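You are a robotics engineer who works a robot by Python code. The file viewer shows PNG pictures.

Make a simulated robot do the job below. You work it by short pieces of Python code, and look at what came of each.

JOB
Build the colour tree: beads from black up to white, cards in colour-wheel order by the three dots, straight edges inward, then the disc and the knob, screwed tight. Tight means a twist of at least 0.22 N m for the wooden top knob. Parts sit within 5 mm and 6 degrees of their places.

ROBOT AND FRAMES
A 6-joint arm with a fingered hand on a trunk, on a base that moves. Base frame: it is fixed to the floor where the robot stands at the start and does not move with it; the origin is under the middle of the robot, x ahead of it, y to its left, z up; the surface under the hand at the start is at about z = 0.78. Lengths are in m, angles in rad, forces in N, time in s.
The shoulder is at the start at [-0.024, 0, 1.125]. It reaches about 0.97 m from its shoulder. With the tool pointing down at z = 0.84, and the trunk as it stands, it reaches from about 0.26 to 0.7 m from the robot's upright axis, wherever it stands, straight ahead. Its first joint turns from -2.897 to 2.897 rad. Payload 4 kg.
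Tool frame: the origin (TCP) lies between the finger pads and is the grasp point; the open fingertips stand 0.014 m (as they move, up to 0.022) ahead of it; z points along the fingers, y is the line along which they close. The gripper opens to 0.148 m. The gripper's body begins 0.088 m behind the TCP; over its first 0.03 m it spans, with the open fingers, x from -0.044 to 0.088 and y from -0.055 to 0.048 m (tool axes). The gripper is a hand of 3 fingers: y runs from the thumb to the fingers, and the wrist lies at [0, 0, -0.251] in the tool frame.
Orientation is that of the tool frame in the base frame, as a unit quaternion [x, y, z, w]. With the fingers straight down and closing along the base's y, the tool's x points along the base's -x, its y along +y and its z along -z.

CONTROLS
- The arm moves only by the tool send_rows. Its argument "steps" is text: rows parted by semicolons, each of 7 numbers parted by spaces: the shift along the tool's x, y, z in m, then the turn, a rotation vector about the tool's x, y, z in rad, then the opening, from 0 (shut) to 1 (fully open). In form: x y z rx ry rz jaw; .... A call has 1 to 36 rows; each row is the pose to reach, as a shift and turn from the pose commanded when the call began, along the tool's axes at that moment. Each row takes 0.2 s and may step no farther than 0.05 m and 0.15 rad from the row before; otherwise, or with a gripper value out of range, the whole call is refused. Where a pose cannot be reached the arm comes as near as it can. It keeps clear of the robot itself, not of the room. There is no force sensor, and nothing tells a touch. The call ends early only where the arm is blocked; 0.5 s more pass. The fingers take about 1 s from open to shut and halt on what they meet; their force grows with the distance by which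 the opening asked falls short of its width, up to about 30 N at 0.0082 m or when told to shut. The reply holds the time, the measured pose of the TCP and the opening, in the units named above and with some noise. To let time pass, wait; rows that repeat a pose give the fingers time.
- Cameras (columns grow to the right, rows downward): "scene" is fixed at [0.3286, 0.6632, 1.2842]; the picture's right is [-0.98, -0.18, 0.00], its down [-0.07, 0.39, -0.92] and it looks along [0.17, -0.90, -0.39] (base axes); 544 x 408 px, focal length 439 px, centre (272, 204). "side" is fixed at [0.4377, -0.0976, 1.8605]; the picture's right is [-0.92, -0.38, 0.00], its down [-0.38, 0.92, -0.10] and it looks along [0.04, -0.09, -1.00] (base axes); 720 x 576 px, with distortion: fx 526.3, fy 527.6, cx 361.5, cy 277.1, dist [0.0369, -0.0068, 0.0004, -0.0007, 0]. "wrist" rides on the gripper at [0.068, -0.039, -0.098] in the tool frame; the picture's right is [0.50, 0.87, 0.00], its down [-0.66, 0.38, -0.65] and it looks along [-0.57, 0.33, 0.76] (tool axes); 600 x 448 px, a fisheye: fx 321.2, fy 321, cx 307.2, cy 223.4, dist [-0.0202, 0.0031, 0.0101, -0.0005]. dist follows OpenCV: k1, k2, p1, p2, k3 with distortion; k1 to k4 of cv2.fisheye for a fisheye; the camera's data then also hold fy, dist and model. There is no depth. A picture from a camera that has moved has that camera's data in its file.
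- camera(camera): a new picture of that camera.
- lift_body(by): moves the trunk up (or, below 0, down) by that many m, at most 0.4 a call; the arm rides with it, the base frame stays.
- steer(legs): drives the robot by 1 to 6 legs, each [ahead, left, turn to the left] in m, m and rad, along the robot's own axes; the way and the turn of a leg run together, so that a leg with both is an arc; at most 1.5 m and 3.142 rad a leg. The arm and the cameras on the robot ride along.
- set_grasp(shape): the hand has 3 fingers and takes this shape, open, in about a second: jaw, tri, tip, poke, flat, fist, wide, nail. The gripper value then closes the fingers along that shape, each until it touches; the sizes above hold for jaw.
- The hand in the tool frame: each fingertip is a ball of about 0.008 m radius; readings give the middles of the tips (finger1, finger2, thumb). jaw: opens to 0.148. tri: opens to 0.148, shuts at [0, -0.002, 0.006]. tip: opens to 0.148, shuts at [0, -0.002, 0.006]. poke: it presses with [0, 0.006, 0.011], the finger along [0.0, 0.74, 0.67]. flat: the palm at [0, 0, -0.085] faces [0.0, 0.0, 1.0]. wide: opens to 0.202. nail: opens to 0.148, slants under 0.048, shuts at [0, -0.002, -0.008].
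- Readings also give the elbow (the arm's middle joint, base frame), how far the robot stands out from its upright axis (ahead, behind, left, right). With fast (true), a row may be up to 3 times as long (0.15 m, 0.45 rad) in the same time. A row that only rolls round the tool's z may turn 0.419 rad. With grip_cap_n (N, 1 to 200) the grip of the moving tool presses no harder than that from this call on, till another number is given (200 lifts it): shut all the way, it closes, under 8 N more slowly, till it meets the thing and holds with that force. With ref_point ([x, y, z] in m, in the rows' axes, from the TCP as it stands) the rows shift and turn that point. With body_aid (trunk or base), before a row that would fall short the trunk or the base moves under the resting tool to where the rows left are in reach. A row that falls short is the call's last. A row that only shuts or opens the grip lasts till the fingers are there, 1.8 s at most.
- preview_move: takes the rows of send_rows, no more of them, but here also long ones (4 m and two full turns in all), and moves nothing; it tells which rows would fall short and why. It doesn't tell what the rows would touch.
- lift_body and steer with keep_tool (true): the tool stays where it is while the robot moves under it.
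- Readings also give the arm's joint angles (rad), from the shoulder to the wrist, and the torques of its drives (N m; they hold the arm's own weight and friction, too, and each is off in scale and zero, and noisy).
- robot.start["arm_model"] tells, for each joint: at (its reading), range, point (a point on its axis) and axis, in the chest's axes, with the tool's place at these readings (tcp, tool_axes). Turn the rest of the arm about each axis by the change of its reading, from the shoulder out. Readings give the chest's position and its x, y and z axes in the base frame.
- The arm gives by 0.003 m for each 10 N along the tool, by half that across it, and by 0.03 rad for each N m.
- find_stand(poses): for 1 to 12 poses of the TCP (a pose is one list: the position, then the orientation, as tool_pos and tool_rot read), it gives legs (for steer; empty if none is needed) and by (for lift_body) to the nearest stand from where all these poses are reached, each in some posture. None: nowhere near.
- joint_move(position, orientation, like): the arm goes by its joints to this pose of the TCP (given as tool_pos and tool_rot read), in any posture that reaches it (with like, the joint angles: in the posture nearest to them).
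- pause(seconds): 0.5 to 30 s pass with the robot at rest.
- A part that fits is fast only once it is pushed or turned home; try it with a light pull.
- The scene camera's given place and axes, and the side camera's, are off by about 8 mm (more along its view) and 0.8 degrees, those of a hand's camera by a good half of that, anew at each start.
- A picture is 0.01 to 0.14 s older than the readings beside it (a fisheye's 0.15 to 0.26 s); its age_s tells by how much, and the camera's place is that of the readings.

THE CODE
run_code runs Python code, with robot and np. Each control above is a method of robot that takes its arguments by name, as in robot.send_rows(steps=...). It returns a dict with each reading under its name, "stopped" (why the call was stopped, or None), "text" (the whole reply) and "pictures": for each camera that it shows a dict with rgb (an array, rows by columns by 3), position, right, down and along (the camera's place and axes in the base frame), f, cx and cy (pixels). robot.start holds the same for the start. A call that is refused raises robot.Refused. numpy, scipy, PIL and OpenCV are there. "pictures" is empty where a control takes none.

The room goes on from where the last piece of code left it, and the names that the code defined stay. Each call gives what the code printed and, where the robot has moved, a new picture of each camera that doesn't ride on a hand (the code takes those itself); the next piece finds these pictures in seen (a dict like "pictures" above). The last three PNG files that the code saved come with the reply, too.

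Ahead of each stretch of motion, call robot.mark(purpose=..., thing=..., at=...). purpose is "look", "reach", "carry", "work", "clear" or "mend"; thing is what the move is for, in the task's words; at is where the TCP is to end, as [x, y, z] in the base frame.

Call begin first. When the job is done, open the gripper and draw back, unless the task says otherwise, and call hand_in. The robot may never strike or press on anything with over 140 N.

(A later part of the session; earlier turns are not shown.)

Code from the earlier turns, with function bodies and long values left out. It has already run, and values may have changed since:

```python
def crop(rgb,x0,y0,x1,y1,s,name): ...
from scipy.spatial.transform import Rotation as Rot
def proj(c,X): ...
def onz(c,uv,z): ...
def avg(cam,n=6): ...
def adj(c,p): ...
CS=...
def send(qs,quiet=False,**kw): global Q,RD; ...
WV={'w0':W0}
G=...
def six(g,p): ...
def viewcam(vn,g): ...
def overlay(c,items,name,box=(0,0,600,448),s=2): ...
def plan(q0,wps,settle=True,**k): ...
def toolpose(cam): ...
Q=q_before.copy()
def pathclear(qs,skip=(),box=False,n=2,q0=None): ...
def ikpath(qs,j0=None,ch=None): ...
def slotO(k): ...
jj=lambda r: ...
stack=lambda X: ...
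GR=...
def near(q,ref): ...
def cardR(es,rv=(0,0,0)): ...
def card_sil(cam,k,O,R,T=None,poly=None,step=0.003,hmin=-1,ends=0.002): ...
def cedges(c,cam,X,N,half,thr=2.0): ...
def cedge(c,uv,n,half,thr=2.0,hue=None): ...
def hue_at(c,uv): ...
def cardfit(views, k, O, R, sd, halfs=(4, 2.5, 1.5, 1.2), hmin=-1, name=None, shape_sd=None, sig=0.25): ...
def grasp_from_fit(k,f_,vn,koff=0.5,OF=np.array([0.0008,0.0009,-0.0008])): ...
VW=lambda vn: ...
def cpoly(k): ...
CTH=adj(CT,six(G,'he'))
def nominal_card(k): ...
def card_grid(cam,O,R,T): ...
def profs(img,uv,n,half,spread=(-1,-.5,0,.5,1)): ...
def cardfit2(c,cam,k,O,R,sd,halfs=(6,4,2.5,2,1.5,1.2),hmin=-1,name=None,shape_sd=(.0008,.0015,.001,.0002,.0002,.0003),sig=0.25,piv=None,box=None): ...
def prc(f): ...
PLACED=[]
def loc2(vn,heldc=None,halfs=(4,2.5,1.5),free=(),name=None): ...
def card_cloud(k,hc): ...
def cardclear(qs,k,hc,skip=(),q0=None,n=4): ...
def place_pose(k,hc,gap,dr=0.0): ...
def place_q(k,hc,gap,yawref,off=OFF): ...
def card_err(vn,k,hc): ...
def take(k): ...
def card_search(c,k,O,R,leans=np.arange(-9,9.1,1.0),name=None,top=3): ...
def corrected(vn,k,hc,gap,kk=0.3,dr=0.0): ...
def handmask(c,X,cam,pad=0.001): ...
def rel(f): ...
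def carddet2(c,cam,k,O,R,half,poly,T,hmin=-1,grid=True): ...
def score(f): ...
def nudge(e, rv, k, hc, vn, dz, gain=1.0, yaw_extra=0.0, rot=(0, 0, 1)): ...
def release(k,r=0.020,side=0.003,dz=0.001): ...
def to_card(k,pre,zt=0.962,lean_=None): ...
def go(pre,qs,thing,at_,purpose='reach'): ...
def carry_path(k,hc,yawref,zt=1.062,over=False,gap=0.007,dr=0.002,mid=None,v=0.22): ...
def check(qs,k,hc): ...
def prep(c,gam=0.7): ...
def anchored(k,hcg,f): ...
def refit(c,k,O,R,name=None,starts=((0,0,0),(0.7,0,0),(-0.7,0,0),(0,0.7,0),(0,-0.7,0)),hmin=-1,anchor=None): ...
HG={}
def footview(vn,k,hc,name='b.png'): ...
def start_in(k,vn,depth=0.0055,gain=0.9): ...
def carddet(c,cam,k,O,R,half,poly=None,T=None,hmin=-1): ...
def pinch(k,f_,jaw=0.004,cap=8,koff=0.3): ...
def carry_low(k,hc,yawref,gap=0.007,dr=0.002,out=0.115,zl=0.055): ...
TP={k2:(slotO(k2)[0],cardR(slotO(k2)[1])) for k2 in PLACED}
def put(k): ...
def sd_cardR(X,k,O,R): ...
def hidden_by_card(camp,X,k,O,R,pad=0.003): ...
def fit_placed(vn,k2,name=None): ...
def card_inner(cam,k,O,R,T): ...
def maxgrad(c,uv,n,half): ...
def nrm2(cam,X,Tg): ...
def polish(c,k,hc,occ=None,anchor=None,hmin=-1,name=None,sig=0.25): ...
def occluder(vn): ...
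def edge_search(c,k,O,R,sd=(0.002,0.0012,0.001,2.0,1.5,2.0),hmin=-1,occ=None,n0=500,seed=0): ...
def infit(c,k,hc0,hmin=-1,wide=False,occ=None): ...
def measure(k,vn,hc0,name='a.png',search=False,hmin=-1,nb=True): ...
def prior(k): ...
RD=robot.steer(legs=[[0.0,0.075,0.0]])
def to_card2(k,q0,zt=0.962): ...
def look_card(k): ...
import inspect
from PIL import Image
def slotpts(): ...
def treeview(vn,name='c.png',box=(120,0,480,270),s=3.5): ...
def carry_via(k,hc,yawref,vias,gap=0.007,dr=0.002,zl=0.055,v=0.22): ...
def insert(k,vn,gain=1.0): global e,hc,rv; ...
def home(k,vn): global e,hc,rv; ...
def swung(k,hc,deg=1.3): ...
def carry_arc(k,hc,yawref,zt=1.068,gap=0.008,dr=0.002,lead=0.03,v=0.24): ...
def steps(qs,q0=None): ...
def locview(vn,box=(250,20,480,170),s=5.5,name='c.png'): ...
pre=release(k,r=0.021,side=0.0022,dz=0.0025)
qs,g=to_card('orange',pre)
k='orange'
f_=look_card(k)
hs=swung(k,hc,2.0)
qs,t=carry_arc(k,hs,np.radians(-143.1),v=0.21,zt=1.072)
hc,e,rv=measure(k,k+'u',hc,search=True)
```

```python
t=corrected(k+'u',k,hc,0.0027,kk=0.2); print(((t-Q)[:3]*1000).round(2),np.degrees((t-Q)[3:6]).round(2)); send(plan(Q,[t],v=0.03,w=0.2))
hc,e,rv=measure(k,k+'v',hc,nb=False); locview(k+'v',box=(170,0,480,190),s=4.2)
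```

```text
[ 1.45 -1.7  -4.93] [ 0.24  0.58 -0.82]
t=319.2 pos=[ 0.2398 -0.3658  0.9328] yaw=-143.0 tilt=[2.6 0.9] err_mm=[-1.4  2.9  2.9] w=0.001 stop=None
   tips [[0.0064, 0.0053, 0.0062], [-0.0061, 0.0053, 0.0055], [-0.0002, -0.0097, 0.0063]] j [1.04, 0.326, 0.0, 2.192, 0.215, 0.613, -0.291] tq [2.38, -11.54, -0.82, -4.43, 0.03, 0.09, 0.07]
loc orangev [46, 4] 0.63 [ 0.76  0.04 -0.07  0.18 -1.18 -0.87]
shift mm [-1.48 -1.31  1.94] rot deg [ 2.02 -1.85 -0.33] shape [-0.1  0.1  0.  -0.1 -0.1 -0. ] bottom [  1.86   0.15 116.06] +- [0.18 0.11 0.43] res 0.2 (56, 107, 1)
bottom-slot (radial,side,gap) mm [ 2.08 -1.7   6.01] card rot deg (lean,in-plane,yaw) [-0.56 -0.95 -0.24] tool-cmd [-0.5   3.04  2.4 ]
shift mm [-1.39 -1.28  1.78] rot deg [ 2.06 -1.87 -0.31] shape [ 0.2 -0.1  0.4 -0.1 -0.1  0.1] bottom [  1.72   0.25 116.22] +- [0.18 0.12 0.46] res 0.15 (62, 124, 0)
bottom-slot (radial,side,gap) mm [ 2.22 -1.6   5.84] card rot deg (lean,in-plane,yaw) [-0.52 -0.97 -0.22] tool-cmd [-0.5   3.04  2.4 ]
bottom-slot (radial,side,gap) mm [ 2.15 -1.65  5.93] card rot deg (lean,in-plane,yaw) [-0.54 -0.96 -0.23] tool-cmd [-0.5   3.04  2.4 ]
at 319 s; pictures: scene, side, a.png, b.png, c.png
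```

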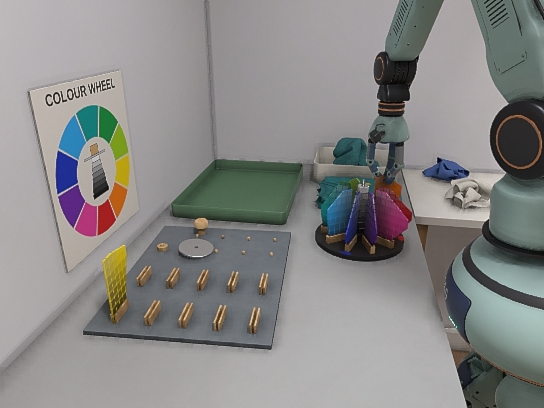

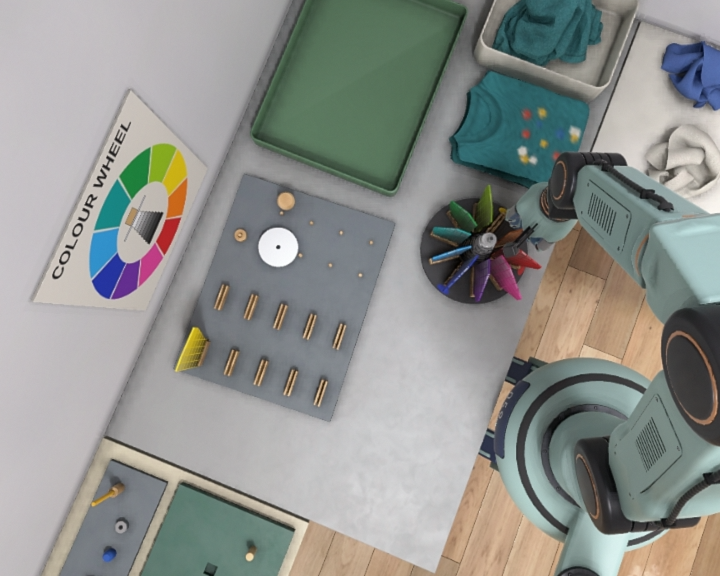

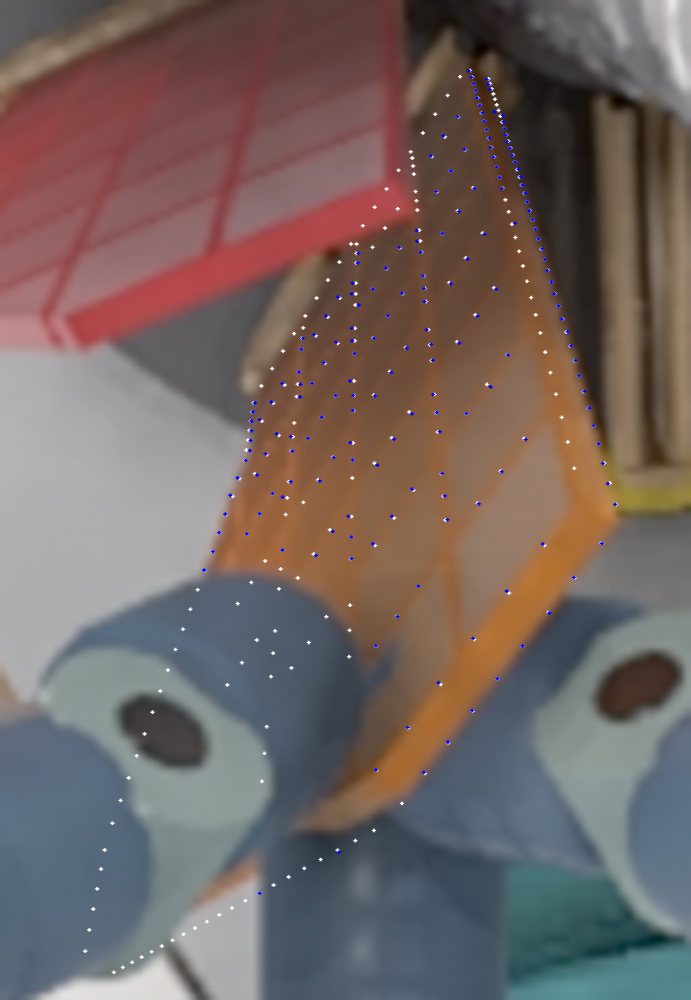

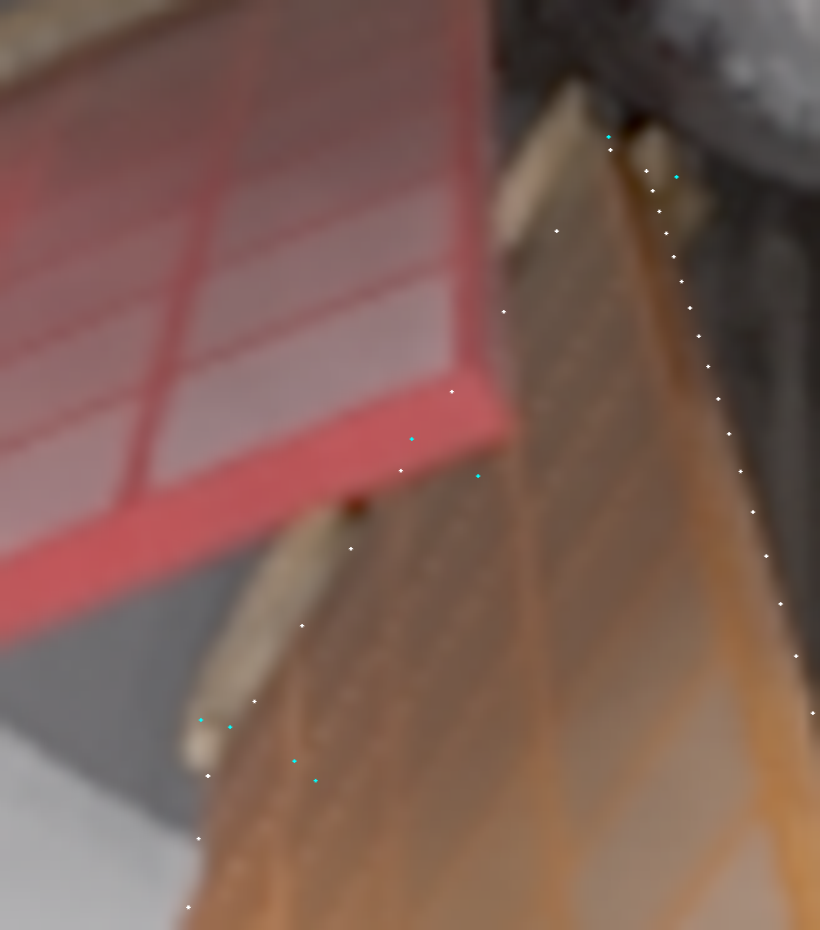

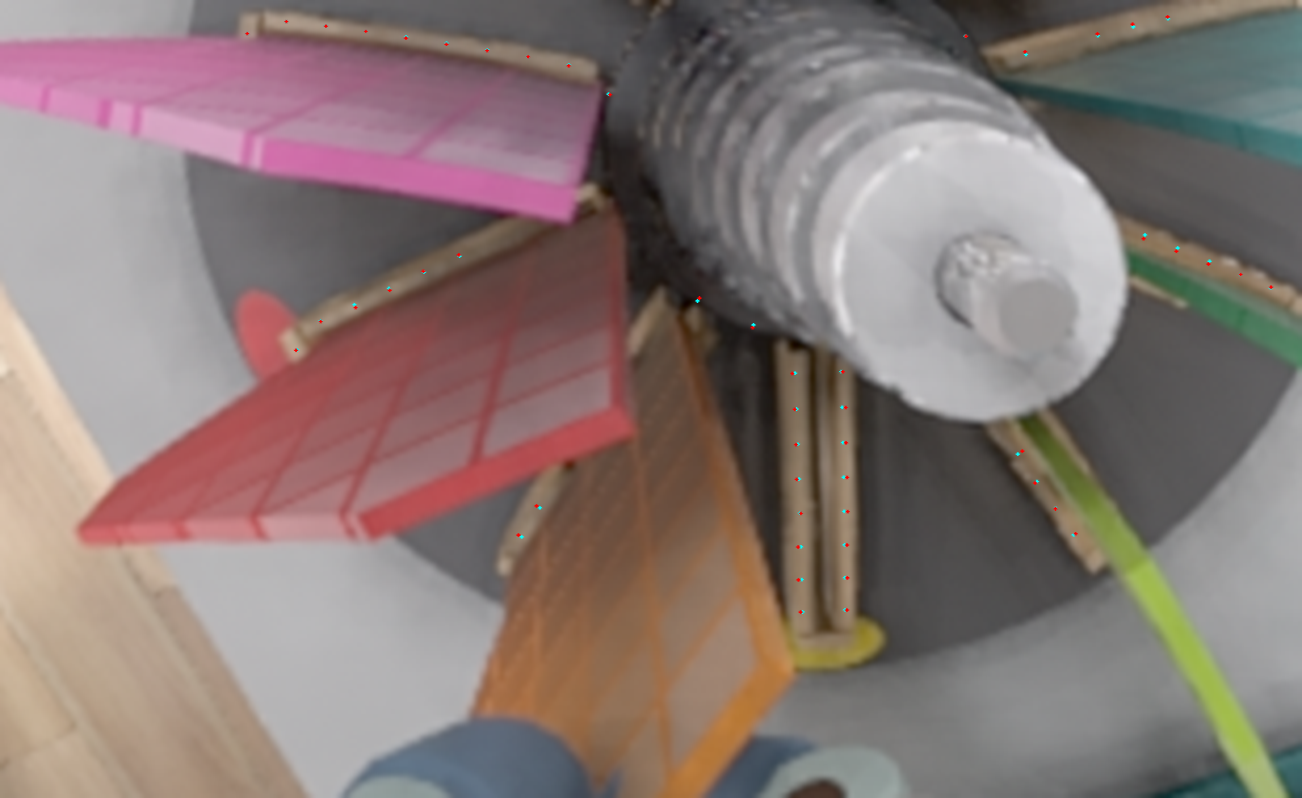

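```python
def gam(c,g=0.6): return (255*(c['rgbf']/255)**g).astype(np.uint8)
Image.fromarray(gam(WV['orangev'],0.8)).resize((1320,985),Image.LANCZOS).save('a.png')
S=avg('scene'); crop(S['rgb'] if isinstance(S,dict) else S,300,100,450,270,6,'b.png')
S2=avg('side'); crop(S2['rgb'] if isinstance(S2,dict) else S2,410,150,600,320,6,'c.png')
tq=[];ps=[]
for _ in range(10):
    r=robot.camera(camera='wrist'); tq.append(r['joint torques']); ps.append(r['tool_pos'])
print(np.mean(tq,0).round(2),np.std(tq,0).round(2),(np.mean(ps,0)-Q[:3]).round(4))
print(ikpath([Q]).round(3), r['joint angles'])
print(CS['orange'],CS['red'],CS['pink'],CS['yellow'])
```

```text
Traceback (most recent call last):
  File "code219", line 8, in <module>
    r=robot.camera(camera='wrist'); tq.append(r['joint torques']); ps.append(r['tool_pos'])
                                              ~^^^^^^^^^^^^^^^^^
KeyError: 'joint torques'
at 319 s; pictures: a.png, b.png, c.png
```

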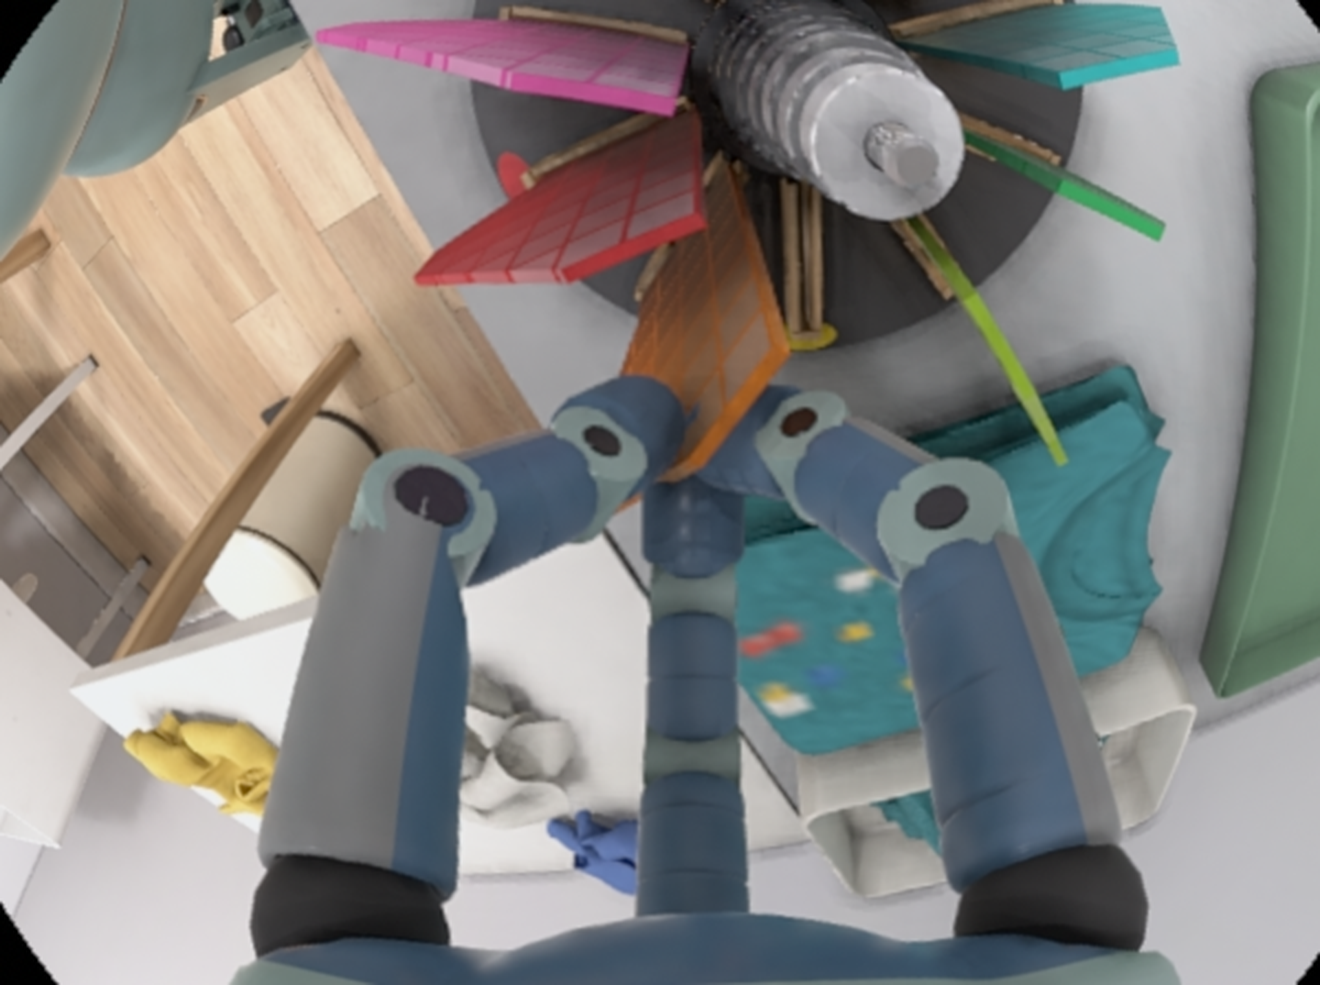

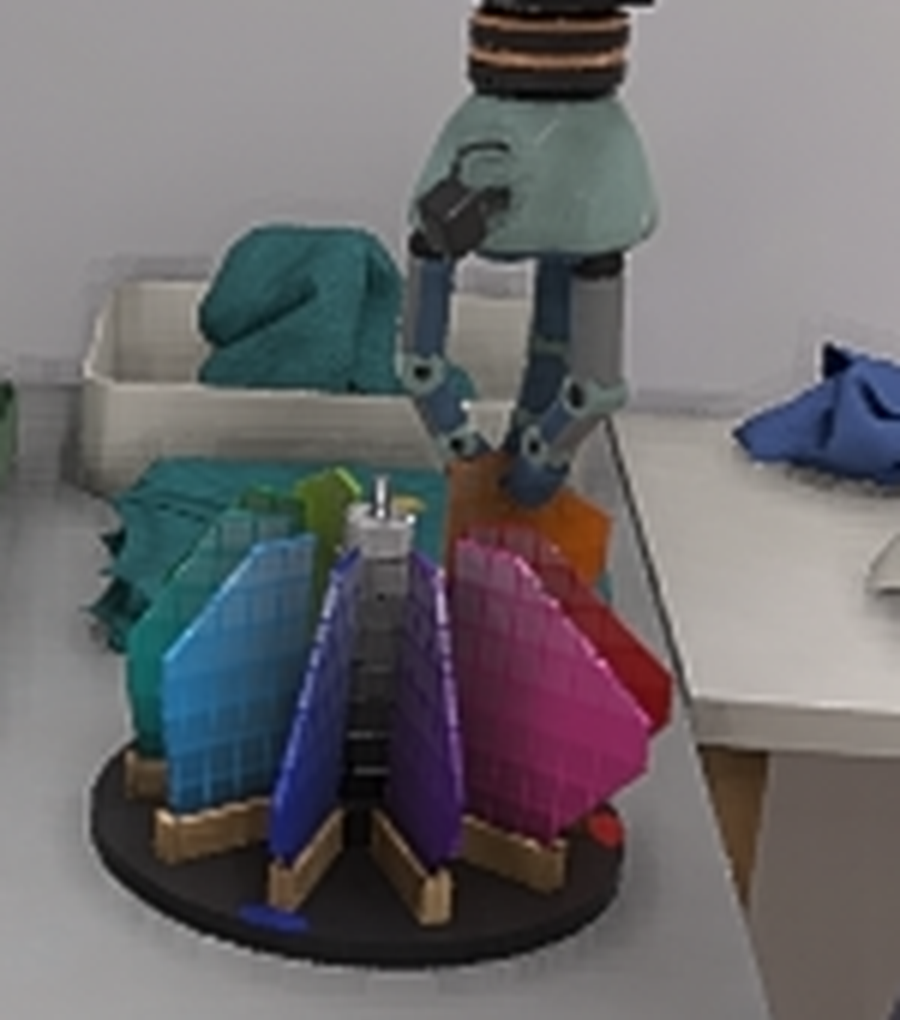

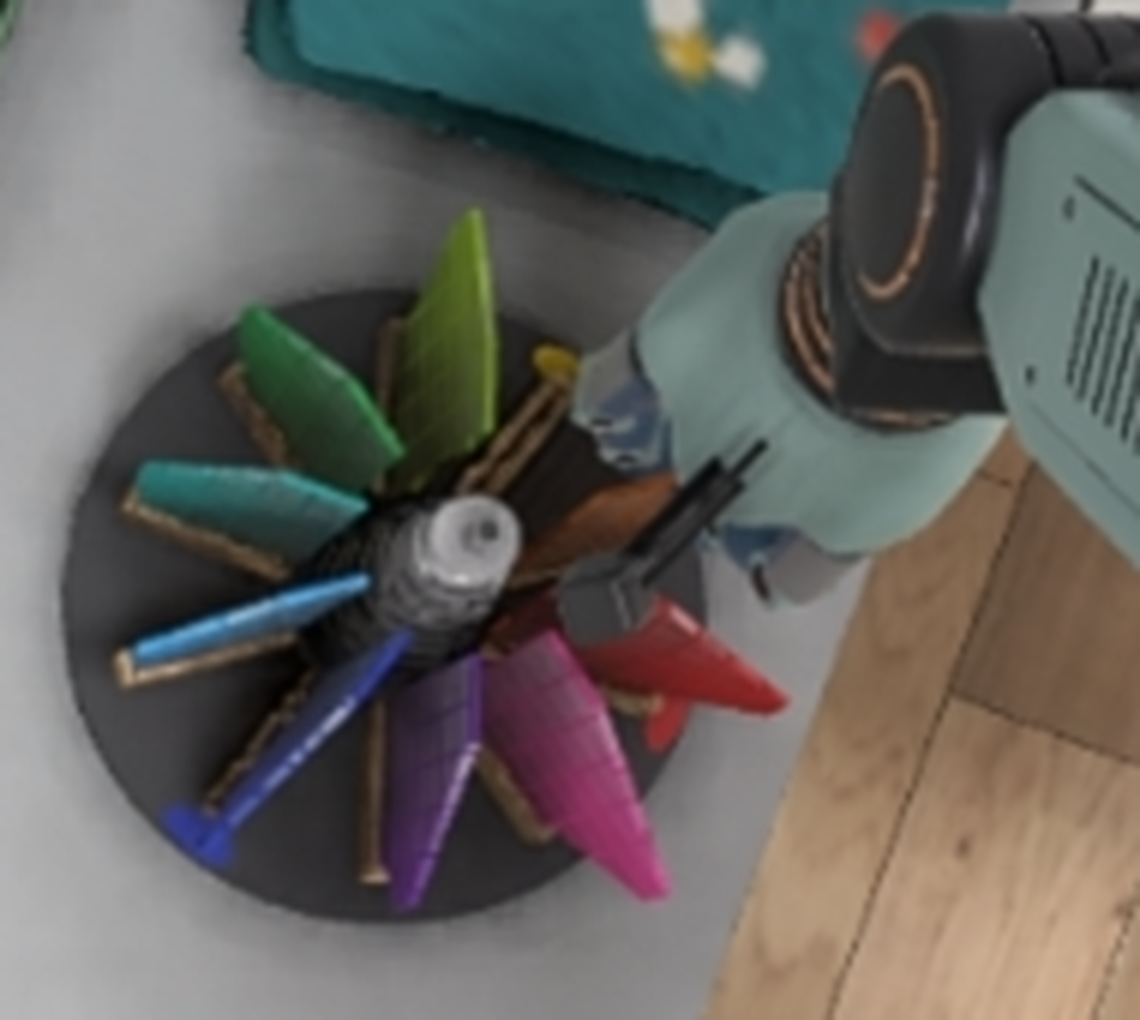

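```python
print(r.keys()); print(r['text'])
print(WV['orangev']['rd'] if not isinstance(WV['orangev']['rd'],dict) else {a:b for a,b in WV['orangev']['rd'].items() if a!='pictures'})
print(ikpath([Q]).round(3), RD['joint angles'] if 'joint angles' in RD else RD.keys())
print(CS['orange'],CS['red'],CS['pink'],CS['yellow'])
a=gam(WV['orangeu'],0.7).astype(int); b=gam(WV['orangev'],0.7).astype(int)
im=np.dstack([a.mean(2),b.mean(2),b.mean(2)]).astype(np.uint8); crop(im,220,50,420,270,4.5,'a.png')
cc=adj(S,six(G,'C')); p,R=toolpose(viewcam('orangev',G)); O=p+R@hc['O']; Rc=R@hc['R']; P=cpoly('orange'); X=O+np.c_[P[:,0],0*P[:,0],P[:,1]]@Rc.T
it=[(proj(cc,X),(0,255,255)),(proj(cc,[[G['tx'],G['ty'],G['zrod']]]),(255,0,0))]
for k2 in ('pink','sky','red'):
    P=cpoly(k2); O2,R2=TP[k2]; it.append((proj(cc,O2+np.c_[P[:,0],0*P[:,0],P[:,1]]@R2.T),(255,255,255)))
overlay(S,it,'b.png',(310,160,430,265),9); print(X.round(4))
```

```text
dict_keys(['stopped', 'text', 'taken', 'pictures'])
taken
{'stopped': None, 'text': "time: 319.2\ntool_pos: [0.2398, -0.3658, 0.9328]\ntool_rot: [0.948, 0.317, 0.0, -0.024]\ngrip_width: 0.001\nshape: jaw\nfingertips: [[0.0064, 0.0053, 0.0062], [-0.0061, 0.0053, 0.0055], [-0.0002, -0.0097, 0.0063]]\njoint angles: [1.04, 0.326, 0.0, 2.192, 0.215, 0.613, -0.291]\njoint torques: [2.38, -11.54, -0.82, -4.43, 0.03, 0.09, 0.07]\nelbow: [0.1603, -0.1783, 1.4527]\njoints allow a turn about the tool's z of: [3.316, -2.618]\ntrunk travel left (down, up): [-0.275, 0.042]\nrobot x, y, heading: [0.0629, -0.046, 0.001]\nstands out: [0.26, 0.278, 0.355, 0.392]\nchest position: [0.0085, -0.0428, 1.1296]\nchest axes: [[0.9912, 0.0, -0.1322], [0.0, 1.0, -0.0002], [0.1322, 0.0002, 0.9912]]", 'time': 319.2, 'tool_pos': [0.2398, -0.3658, 0.9328], 'tool_rot': [0.948, 0.317, 0.0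, -0.024], 'grip_width': 0.001, 'shape': 'jaw', 'fingertips': [[0.0064, 0.0053, 0.0062], [-0.0061, 0.0053, 0.0055], [-0.0002, -0.0097, 0.0063]], 'joint angles': [1.04, 0.326, 0.0, 2.192, 0.215, 0.613, -0.291], 'joint torques': [2.38, -11.54, -0.82, -4.43, 0.03, 0.09, 0.07], 'elbow': [0.1603, -0.1783, 1.4527], "joints allow a turn about the tool's z of": [3.316, -2.618], 'trunk travel left (down, up)': [-0.275, 0.042], 'robot x, y, heading': [0.0629, -0.046, 0.001], 'stands out': [0.26, 0.278, 0.355, 0.392], 'chest position': [0.0085, -0.0428, 1.1296], 'chest axes': [[0.9912, 0.0, -0.1322], [0.0, 1.0, -0.0002], [0.1322, 0.0002, 0.9912]]}
[[ 1.042  0.338  0.     2.184  0.22   0.614 -0.306  0.   ]] [1.04, 0.326, 0.0, 2.192, 0.215, 0.613, -0.291]
(81.5, 72, 92.5) (85.7, 48.5, 68.5) (89.5, 58.5, 79) (80, 99, 115)
[[ 0.2631 -0.3428  0.8159]
 [ 0.2181 -0.3761  0.8168]
 [ 0.2186 -0.3761  0.8398]
 [ 0.199  -0.3912  0.8892]
 [ 0.1994 -0.3911  0.9097]
 [ 0.2435 -0.3588  0.9443]
 [ 0.2655 -0.3424  0.9438]]
at 319 s; pictures: a.png, b.png
```

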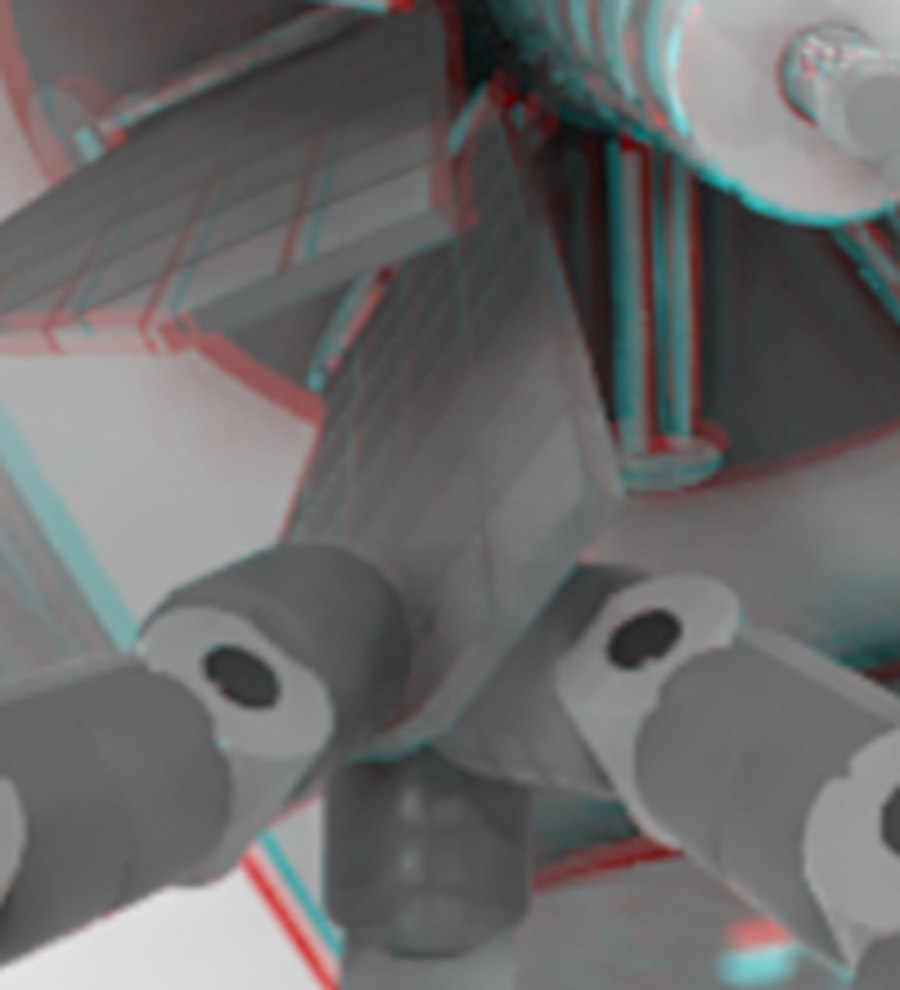

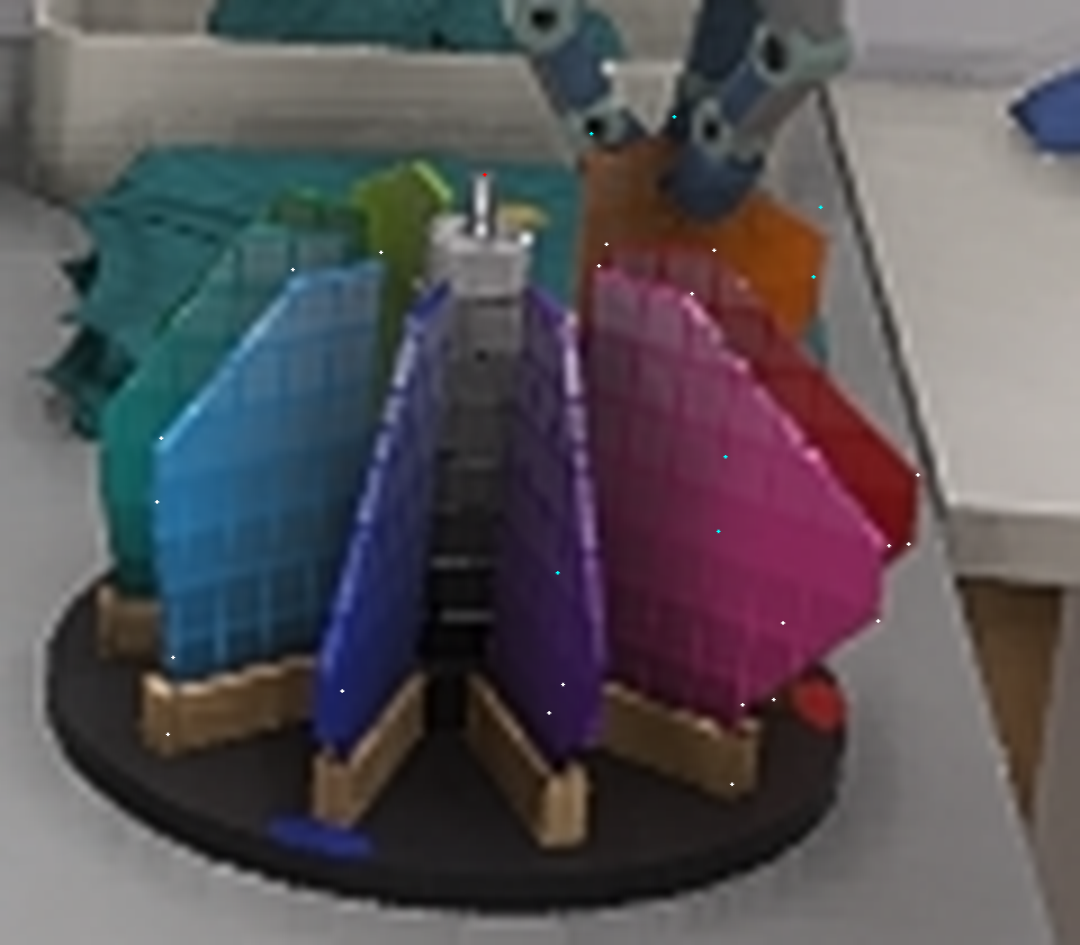

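```python
ims=[np.array(Image.fromarray(gam(WV[v],0.7)).crop((260,50,380,250)).resize((540,900),Image.LANCZOS)) for v in ('orangeg','orangeu','orangev')]
Image.fromarray(np.hstack(ims)).save('a.png')
q=np.r_[p,0,0,0,0]; T=p+np.array(RD['fingertips'])@R.T
it=[(proj(cc,X),(0,255,255)),(proj(cc,T),(255,0,0)),(proj(cc,p+R@np.array([0,0,-0.088])),(255,0,0))]
overlay(S,it,'b.png',(350,130,420,215),13)
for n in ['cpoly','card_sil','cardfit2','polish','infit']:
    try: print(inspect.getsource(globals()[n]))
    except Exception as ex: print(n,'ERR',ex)
print(hc['T'],hc['P'])
```

```text
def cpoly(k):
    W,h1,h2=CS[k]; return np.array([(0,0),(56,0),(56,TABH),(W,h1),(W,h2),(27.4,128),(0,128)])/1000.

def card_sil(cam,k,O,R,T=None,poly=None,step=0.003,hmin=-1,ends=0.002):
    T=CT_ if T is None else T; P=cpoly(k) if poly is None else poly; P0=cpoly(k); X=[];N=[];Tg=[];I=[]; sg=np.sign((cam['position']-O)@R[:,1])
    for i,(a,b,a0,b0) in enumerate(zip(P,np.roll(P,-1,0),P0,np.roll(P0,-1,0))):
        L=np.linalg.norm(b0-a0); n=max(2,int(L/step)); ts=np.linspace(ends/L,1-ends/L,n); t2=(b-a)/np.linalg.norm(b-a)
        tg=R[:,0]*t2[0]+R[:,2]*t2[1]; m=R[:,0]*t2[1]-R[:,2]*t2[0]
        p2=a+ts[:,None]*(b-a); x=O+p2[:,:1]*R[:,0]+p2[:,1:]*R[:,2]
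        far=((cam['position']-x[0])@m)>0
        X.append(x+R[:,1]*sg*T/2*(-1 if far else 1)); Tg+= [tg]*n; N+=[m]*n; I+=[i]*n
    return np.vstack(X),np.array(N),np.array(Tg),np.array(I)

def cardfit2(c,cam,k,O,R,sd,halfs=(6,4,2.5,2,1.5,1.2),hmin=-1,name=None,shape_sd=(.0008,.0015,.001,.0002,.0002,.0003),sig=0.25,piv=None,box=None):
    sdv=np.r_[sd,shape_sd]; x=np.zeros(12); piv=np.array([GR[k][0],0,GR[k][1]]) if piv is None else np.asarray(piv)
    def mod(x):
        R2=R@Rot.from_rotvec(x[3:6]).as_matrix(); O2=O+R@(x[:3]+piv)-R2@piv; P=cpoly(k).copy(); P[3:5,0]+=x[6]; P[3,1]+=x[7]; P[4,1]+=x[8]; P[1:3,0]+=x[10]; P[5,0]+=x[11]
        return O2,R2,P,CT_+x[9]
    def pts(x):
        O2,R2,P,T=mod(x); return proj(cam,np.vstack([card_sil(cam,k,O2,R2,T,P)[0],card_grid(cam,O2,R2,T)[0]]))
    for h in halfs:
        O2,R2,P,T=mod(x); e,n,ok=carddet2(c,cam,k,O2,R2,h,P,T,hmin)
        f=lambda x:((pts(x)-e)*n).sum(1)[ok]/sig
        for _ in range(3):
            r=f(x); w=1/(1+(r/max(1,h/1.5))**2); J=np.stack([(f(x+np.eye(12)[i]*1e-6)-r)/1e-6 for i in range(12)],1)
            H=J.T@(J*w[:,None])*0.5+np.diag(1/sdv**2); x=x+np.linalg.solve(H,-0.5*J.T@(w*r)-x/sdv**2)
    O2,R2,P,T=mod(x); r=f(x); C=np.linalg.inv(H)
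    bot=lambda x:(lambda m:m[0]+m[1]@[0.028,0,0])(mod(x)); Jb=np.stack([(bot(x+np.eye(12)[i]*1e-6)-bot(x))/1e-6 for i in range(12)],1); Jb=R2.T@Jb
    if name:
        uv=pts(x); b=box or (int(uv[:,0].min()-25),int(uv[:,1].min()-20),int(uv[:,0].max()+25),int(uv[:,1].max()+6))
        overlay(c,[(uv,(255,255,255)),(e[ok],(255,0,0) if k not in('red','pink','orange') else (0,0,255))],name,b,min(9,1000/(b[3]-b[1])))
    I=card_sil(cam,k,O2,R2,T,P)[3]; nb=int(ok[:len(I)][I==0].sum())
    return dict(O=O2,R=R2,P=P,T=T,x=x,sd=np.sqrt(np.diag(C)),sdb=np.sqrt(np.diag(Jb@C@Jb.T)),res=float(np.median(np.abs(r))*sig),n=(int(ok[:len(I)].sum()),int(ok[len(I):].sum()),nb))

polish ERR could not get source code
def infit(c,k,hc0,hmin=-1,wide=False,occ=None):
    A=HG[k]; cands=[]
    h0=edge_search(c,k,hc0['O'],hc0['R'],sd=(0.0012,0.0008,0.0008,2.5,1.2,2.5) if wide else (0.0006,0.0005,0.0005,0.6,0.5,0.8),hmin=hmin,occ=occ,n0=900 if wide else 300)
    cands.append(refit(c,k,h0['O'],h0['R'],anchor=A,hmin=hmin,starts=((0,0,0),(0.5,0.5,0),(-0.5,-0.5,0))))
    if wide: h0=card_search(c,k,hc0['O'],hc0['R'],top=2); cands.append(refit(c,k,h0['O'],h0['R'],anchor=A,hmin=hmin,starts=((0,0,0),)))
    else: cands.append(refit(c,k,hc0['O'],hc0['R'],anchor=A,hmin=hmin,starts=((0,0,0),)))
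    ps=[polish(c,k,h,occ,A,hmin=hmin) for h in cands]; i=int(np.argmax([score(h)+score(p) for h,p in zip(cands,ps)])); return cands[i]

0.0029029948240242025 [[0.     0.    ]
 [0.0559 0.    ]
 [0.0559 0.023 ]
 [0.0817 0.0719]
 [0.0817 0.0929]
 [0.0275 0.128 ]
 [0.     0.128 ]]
at 319 s; pictures: a.png, b.png
```

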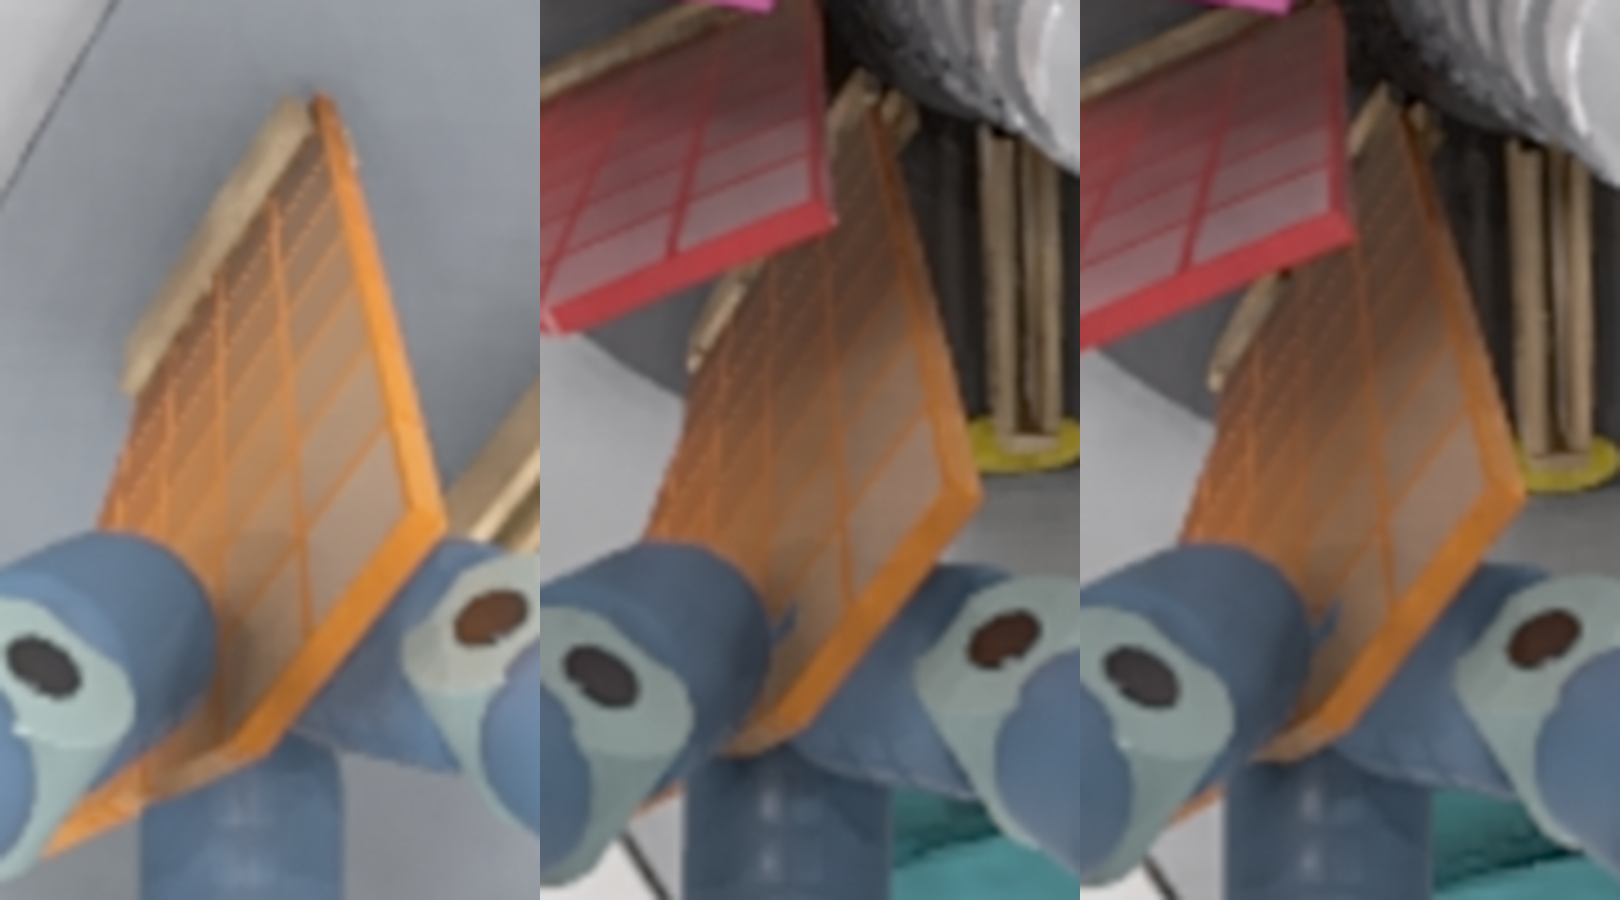

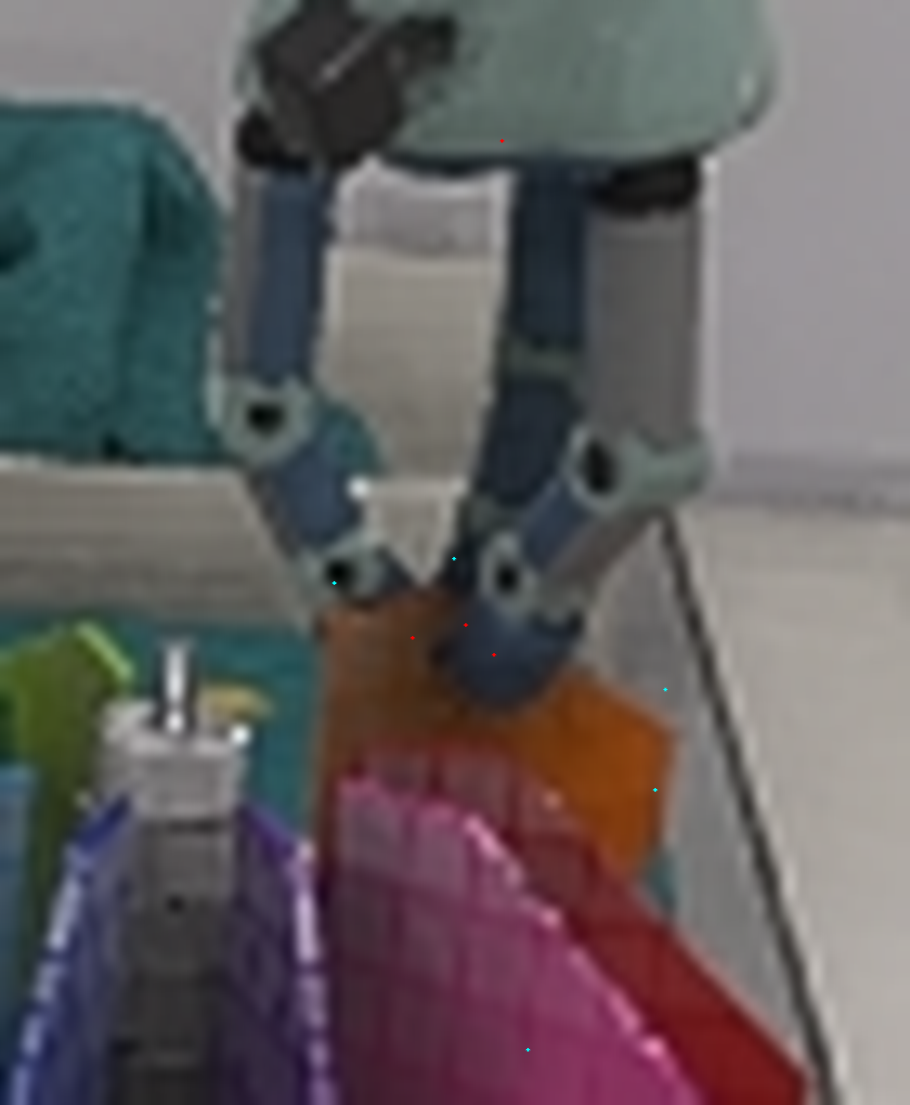

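```python
def freefit(vn,k,hc0,hmin=-1,name='a.png',dzs=(0,0.003,0.006)):
    c=WV[vn]; occ=occluder(vn); out=[]
    for dz in dzs:
        # move along the camera's rays as well, so the start still lies on the picture
        Pg=hc0['O']+hc0['R']@[0.02,0,0.09]; ray_=Pg-CTH['position']; O=hc0['O']+ray_*dz/ray_[2]
        h=edge_search(c,k,O,hc0['R'],sd=(0.001,0.0007,0.0015,0.8,0.8,0.8),hmin=hmin,occ=occ,n0=400)
        f=cardfit2(c,CTH,k,h['O'],h['R'],[.003,.002,.005,.02,.02,.02],halfs=(3,2,1.5,1.2,1.2),hmin=hmin,shape_sd=(.0008,.0015,.001,.0002,.0002,.0003))
        f=cardfit2(c,CTH,k,f['O'],f['R'],[.003,.002,.005,.02,.02,.02],halfs=(2,1.5,1.2),hmin=hmin)
        out.append(f); gp=f['O']+f['R']@[GR[k][0],0,GR[k][1]]; print(dz,round(score(f),1),f['n'],round(f['res'],3),'grip pt',(gp*1000).round(1),'foot',((f['O']+f['R']@[0.028,0,0])*1000).round(1),(f['sdb']*1000).round(2))
    f=max(out,key=score); return cardfit2(c,CTH,k,f['O'],f['R'],[.003,.002,.005,.02,.02,.02],halfs=(1.5,1.2),hmin=hmin,name=name)
hv=freefit('orangev',k,hc); card_err('orangev',k,hv)
hu=freefit('orangeu',k,hc,name='b.png'); card_err('orangeu',k,hu)
hg=freefit('orangeg',k,HG[k],hmin=0.02,name='c.png',dzs=(0,0.003))
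```

```text
0 102.5 (57, 109, 1) 0.197 grip pt [ 0.9 -3.4  5.4] foot [  1.5   0.4 117.4] [0.27 0.19 0.91]
0.003 100.4 (57, 109, 1) 0.202 grip pt [ 0.9 -3.3  5.6] foot [  1.5   0.5 117.6] [0.27 0.19 0.91]
0.006 107.6 (59, 109, 1) 0.187 grip pt [ 0.6 -3.   6.4] foot [  1.3   0.6 118.4] [0.27 0.19 0.91]
bottom-slot (radial,side,gap) mm [ 2.46 -1.44  4.37] card rot deg (lean,in-plane,yaw) [-0.69 -0.83 -0.36] tool-cmd [-0.5   3.04  2.4 ]
0 105.0 (61, 111, 4) 0.2 grip pt [ 0.6 -3.1  6.8] foot [  3.2   1.2 118.8] [0.28 0.19 0.9 ]
0.003 109.5 (61, 111, 4) 0.189 grip pt [ 0.6 -3.   7. ] foot [  3.2   1.3 118.9] [0.29 0.19 0.91]
0.006 109.2 (61, 110, 4) 0.188 grip pt [ 0.5 -3.   7. ] foot [  3.2   1.3 119. ] [0.29 0.19 0.9 ]
bottom-slot (radial,side,gap) mm [ 2.6  -2.23  4.79] card rot deg (lean,in-plane,yaw) [-0.28 -0.77 -0.35] tool-cmd [-0.03  2.83 -0.82]
Traceback (most recent call last):
  File "code222", line 14, in <module>
    hg=freefit('orangeg',k,HG[k],hmin=0.02,name='c.png',dzs=(0,0.003))
  File "code222", line 3, in freefit
    c=WV[vn]; occ=occluder(vn); out=[]
                  ~~~~~~~~^^^^
  File "code164", line 53, in occluder
    cam=viewcam(vn,G); p,R=toolpose(cam)
  File "code22", line 41, in viewcam
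    c=VIEWS[vn]['c']
      ~~~~~^^^^
KeyError: 'orangeg'
at 319 s; pictures: a.png, b.png
```

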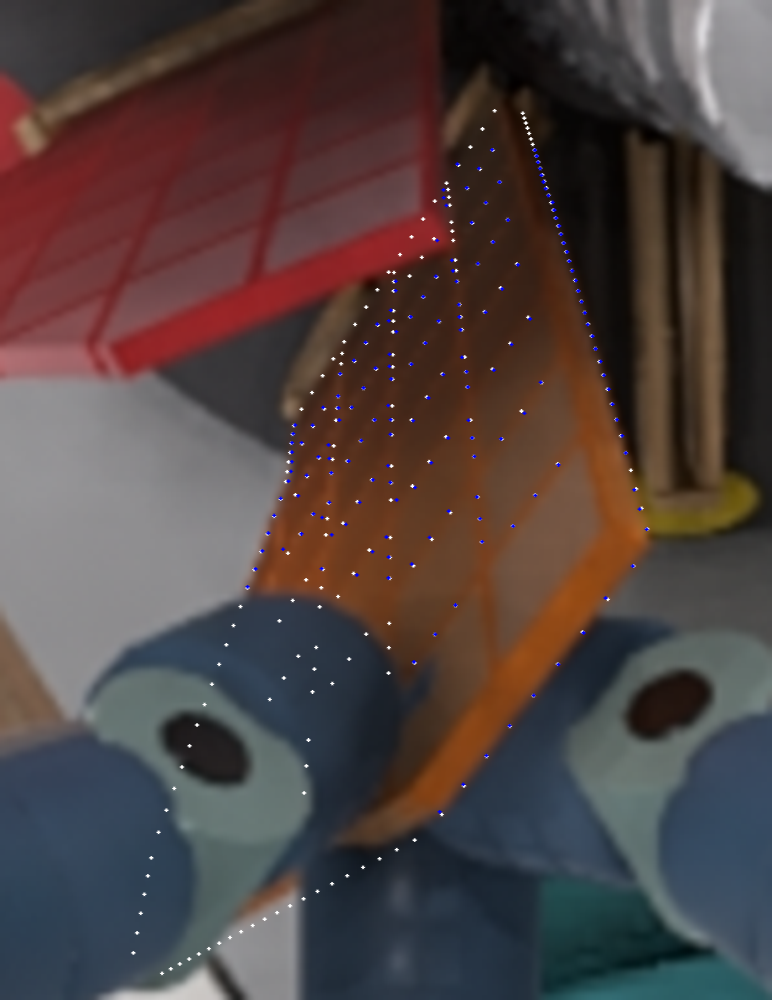

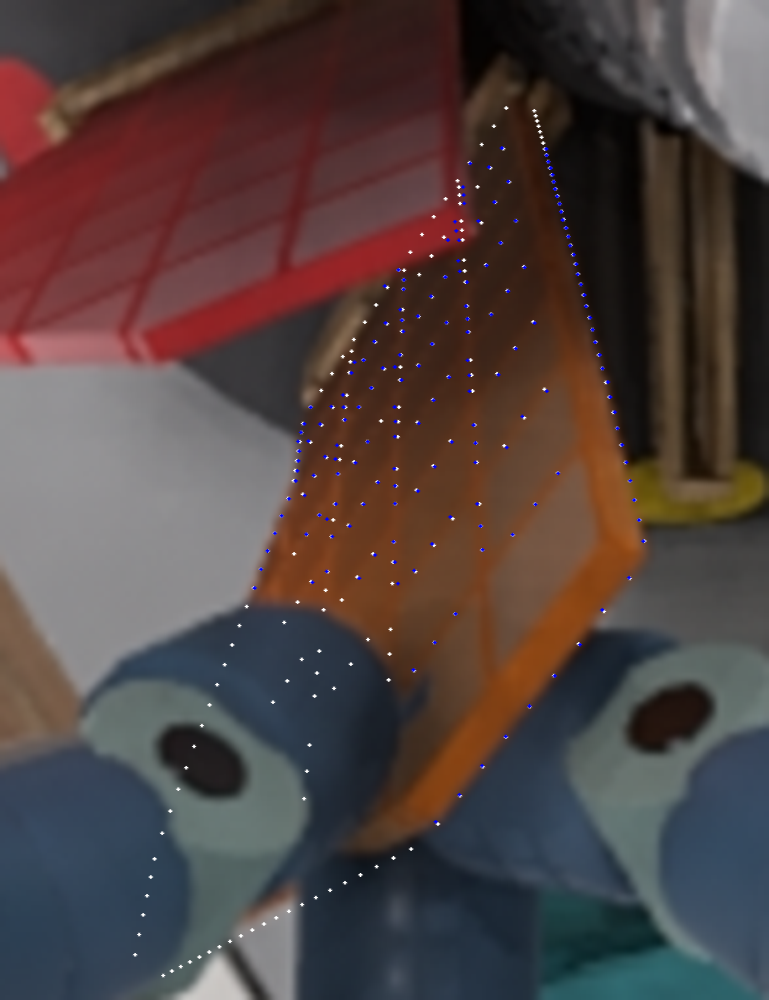

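```python
def scaled(h,zfoot):
    b=h['O']+h['R']@[0.028,0,0]; C=CTH['position']; b2=C+(b-C)*(zfoot-C[2])/(b[2]-C[2])
    # keep the grip point's sideways place between the pads, put the foot on its sight ray
    g0=h['O']+h['R']@[0.028,0,0.112]; g2=C+(g0-C)*(zfoot-0.112-C[2])/(g0[2]-C[2])
    up0=h['R'][:,2]; up=(g2-b2)/np.linalg.norm(g2-b2); dR=Rot.from_rotvec(np.cross(up0,up)).as_matrix()
    o=dict(h); o['R']=dR@h['R']; o['O']=b2-o['R']@[0.028,0,0]; return o
cam=viewcam('orangev',G); O,er=slotO(k); Rs=cardR(er)
for nm,h in (('anchored',hc),('free',hv)):
    for s in (0,0.056):
        uv=proj(CTH,h['O']+h['R']@[s,0,0]); P_=onz(cam,uv,G['zs']+(0.0008 if s==0 else 0.0008)).ravel(); print(nm,s,(Rs.T@(P_-np.r_[O[:2],G['zs']])*1000).round(2))
for zf in (0.120,0.1215,0.123):
    h=scaled(hv,zf); print(zf,((h['O']+h['R']@[0.032,0,0.112])*1000).round(1)); card_err('orangev',k,h)
```

```text
anchored 0 [ 2.93 -0.82  0.8 ]
anchored 0.056 [60.51 -0.9   0.8 ]
free 0 [ 2.99 -0.78  0.8 ]
free 0.056 [60.13 -1.01  0.8 ]
0.12 [-0.5 -2.4  8. ]
bottom-slot (radial,side,gap) mm [ 3.15 -1.08  2.02] card rot deg (lean,in-plane,yaw) [-0.88 -0.52 -0.36] tool-cmd [-0.5   3.04  2.4 ]
0.1215 [-1.4 -1.8  9.5]
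bottom-slot (radial,side,gap) mm [ 3.6  -0.85  0.5 ] card rot deg (lean,in-plane,yaw) [-1.02 -0.29 -0.37] tool-cmd [-0.5   3.04  2.4 ]
0.123 [-2.3 -1.3 11. ]
bottom-slot (radial,side,gap) mm [ 4.04 -0.61 -1.02] card rot deg (lean,in-plane,yaw) [-1.16 -0.06 -0.37] tool-cmd [-0.5   3.04  2.4 ]
at 319 s; pictures: none, as the robot has not moved
```

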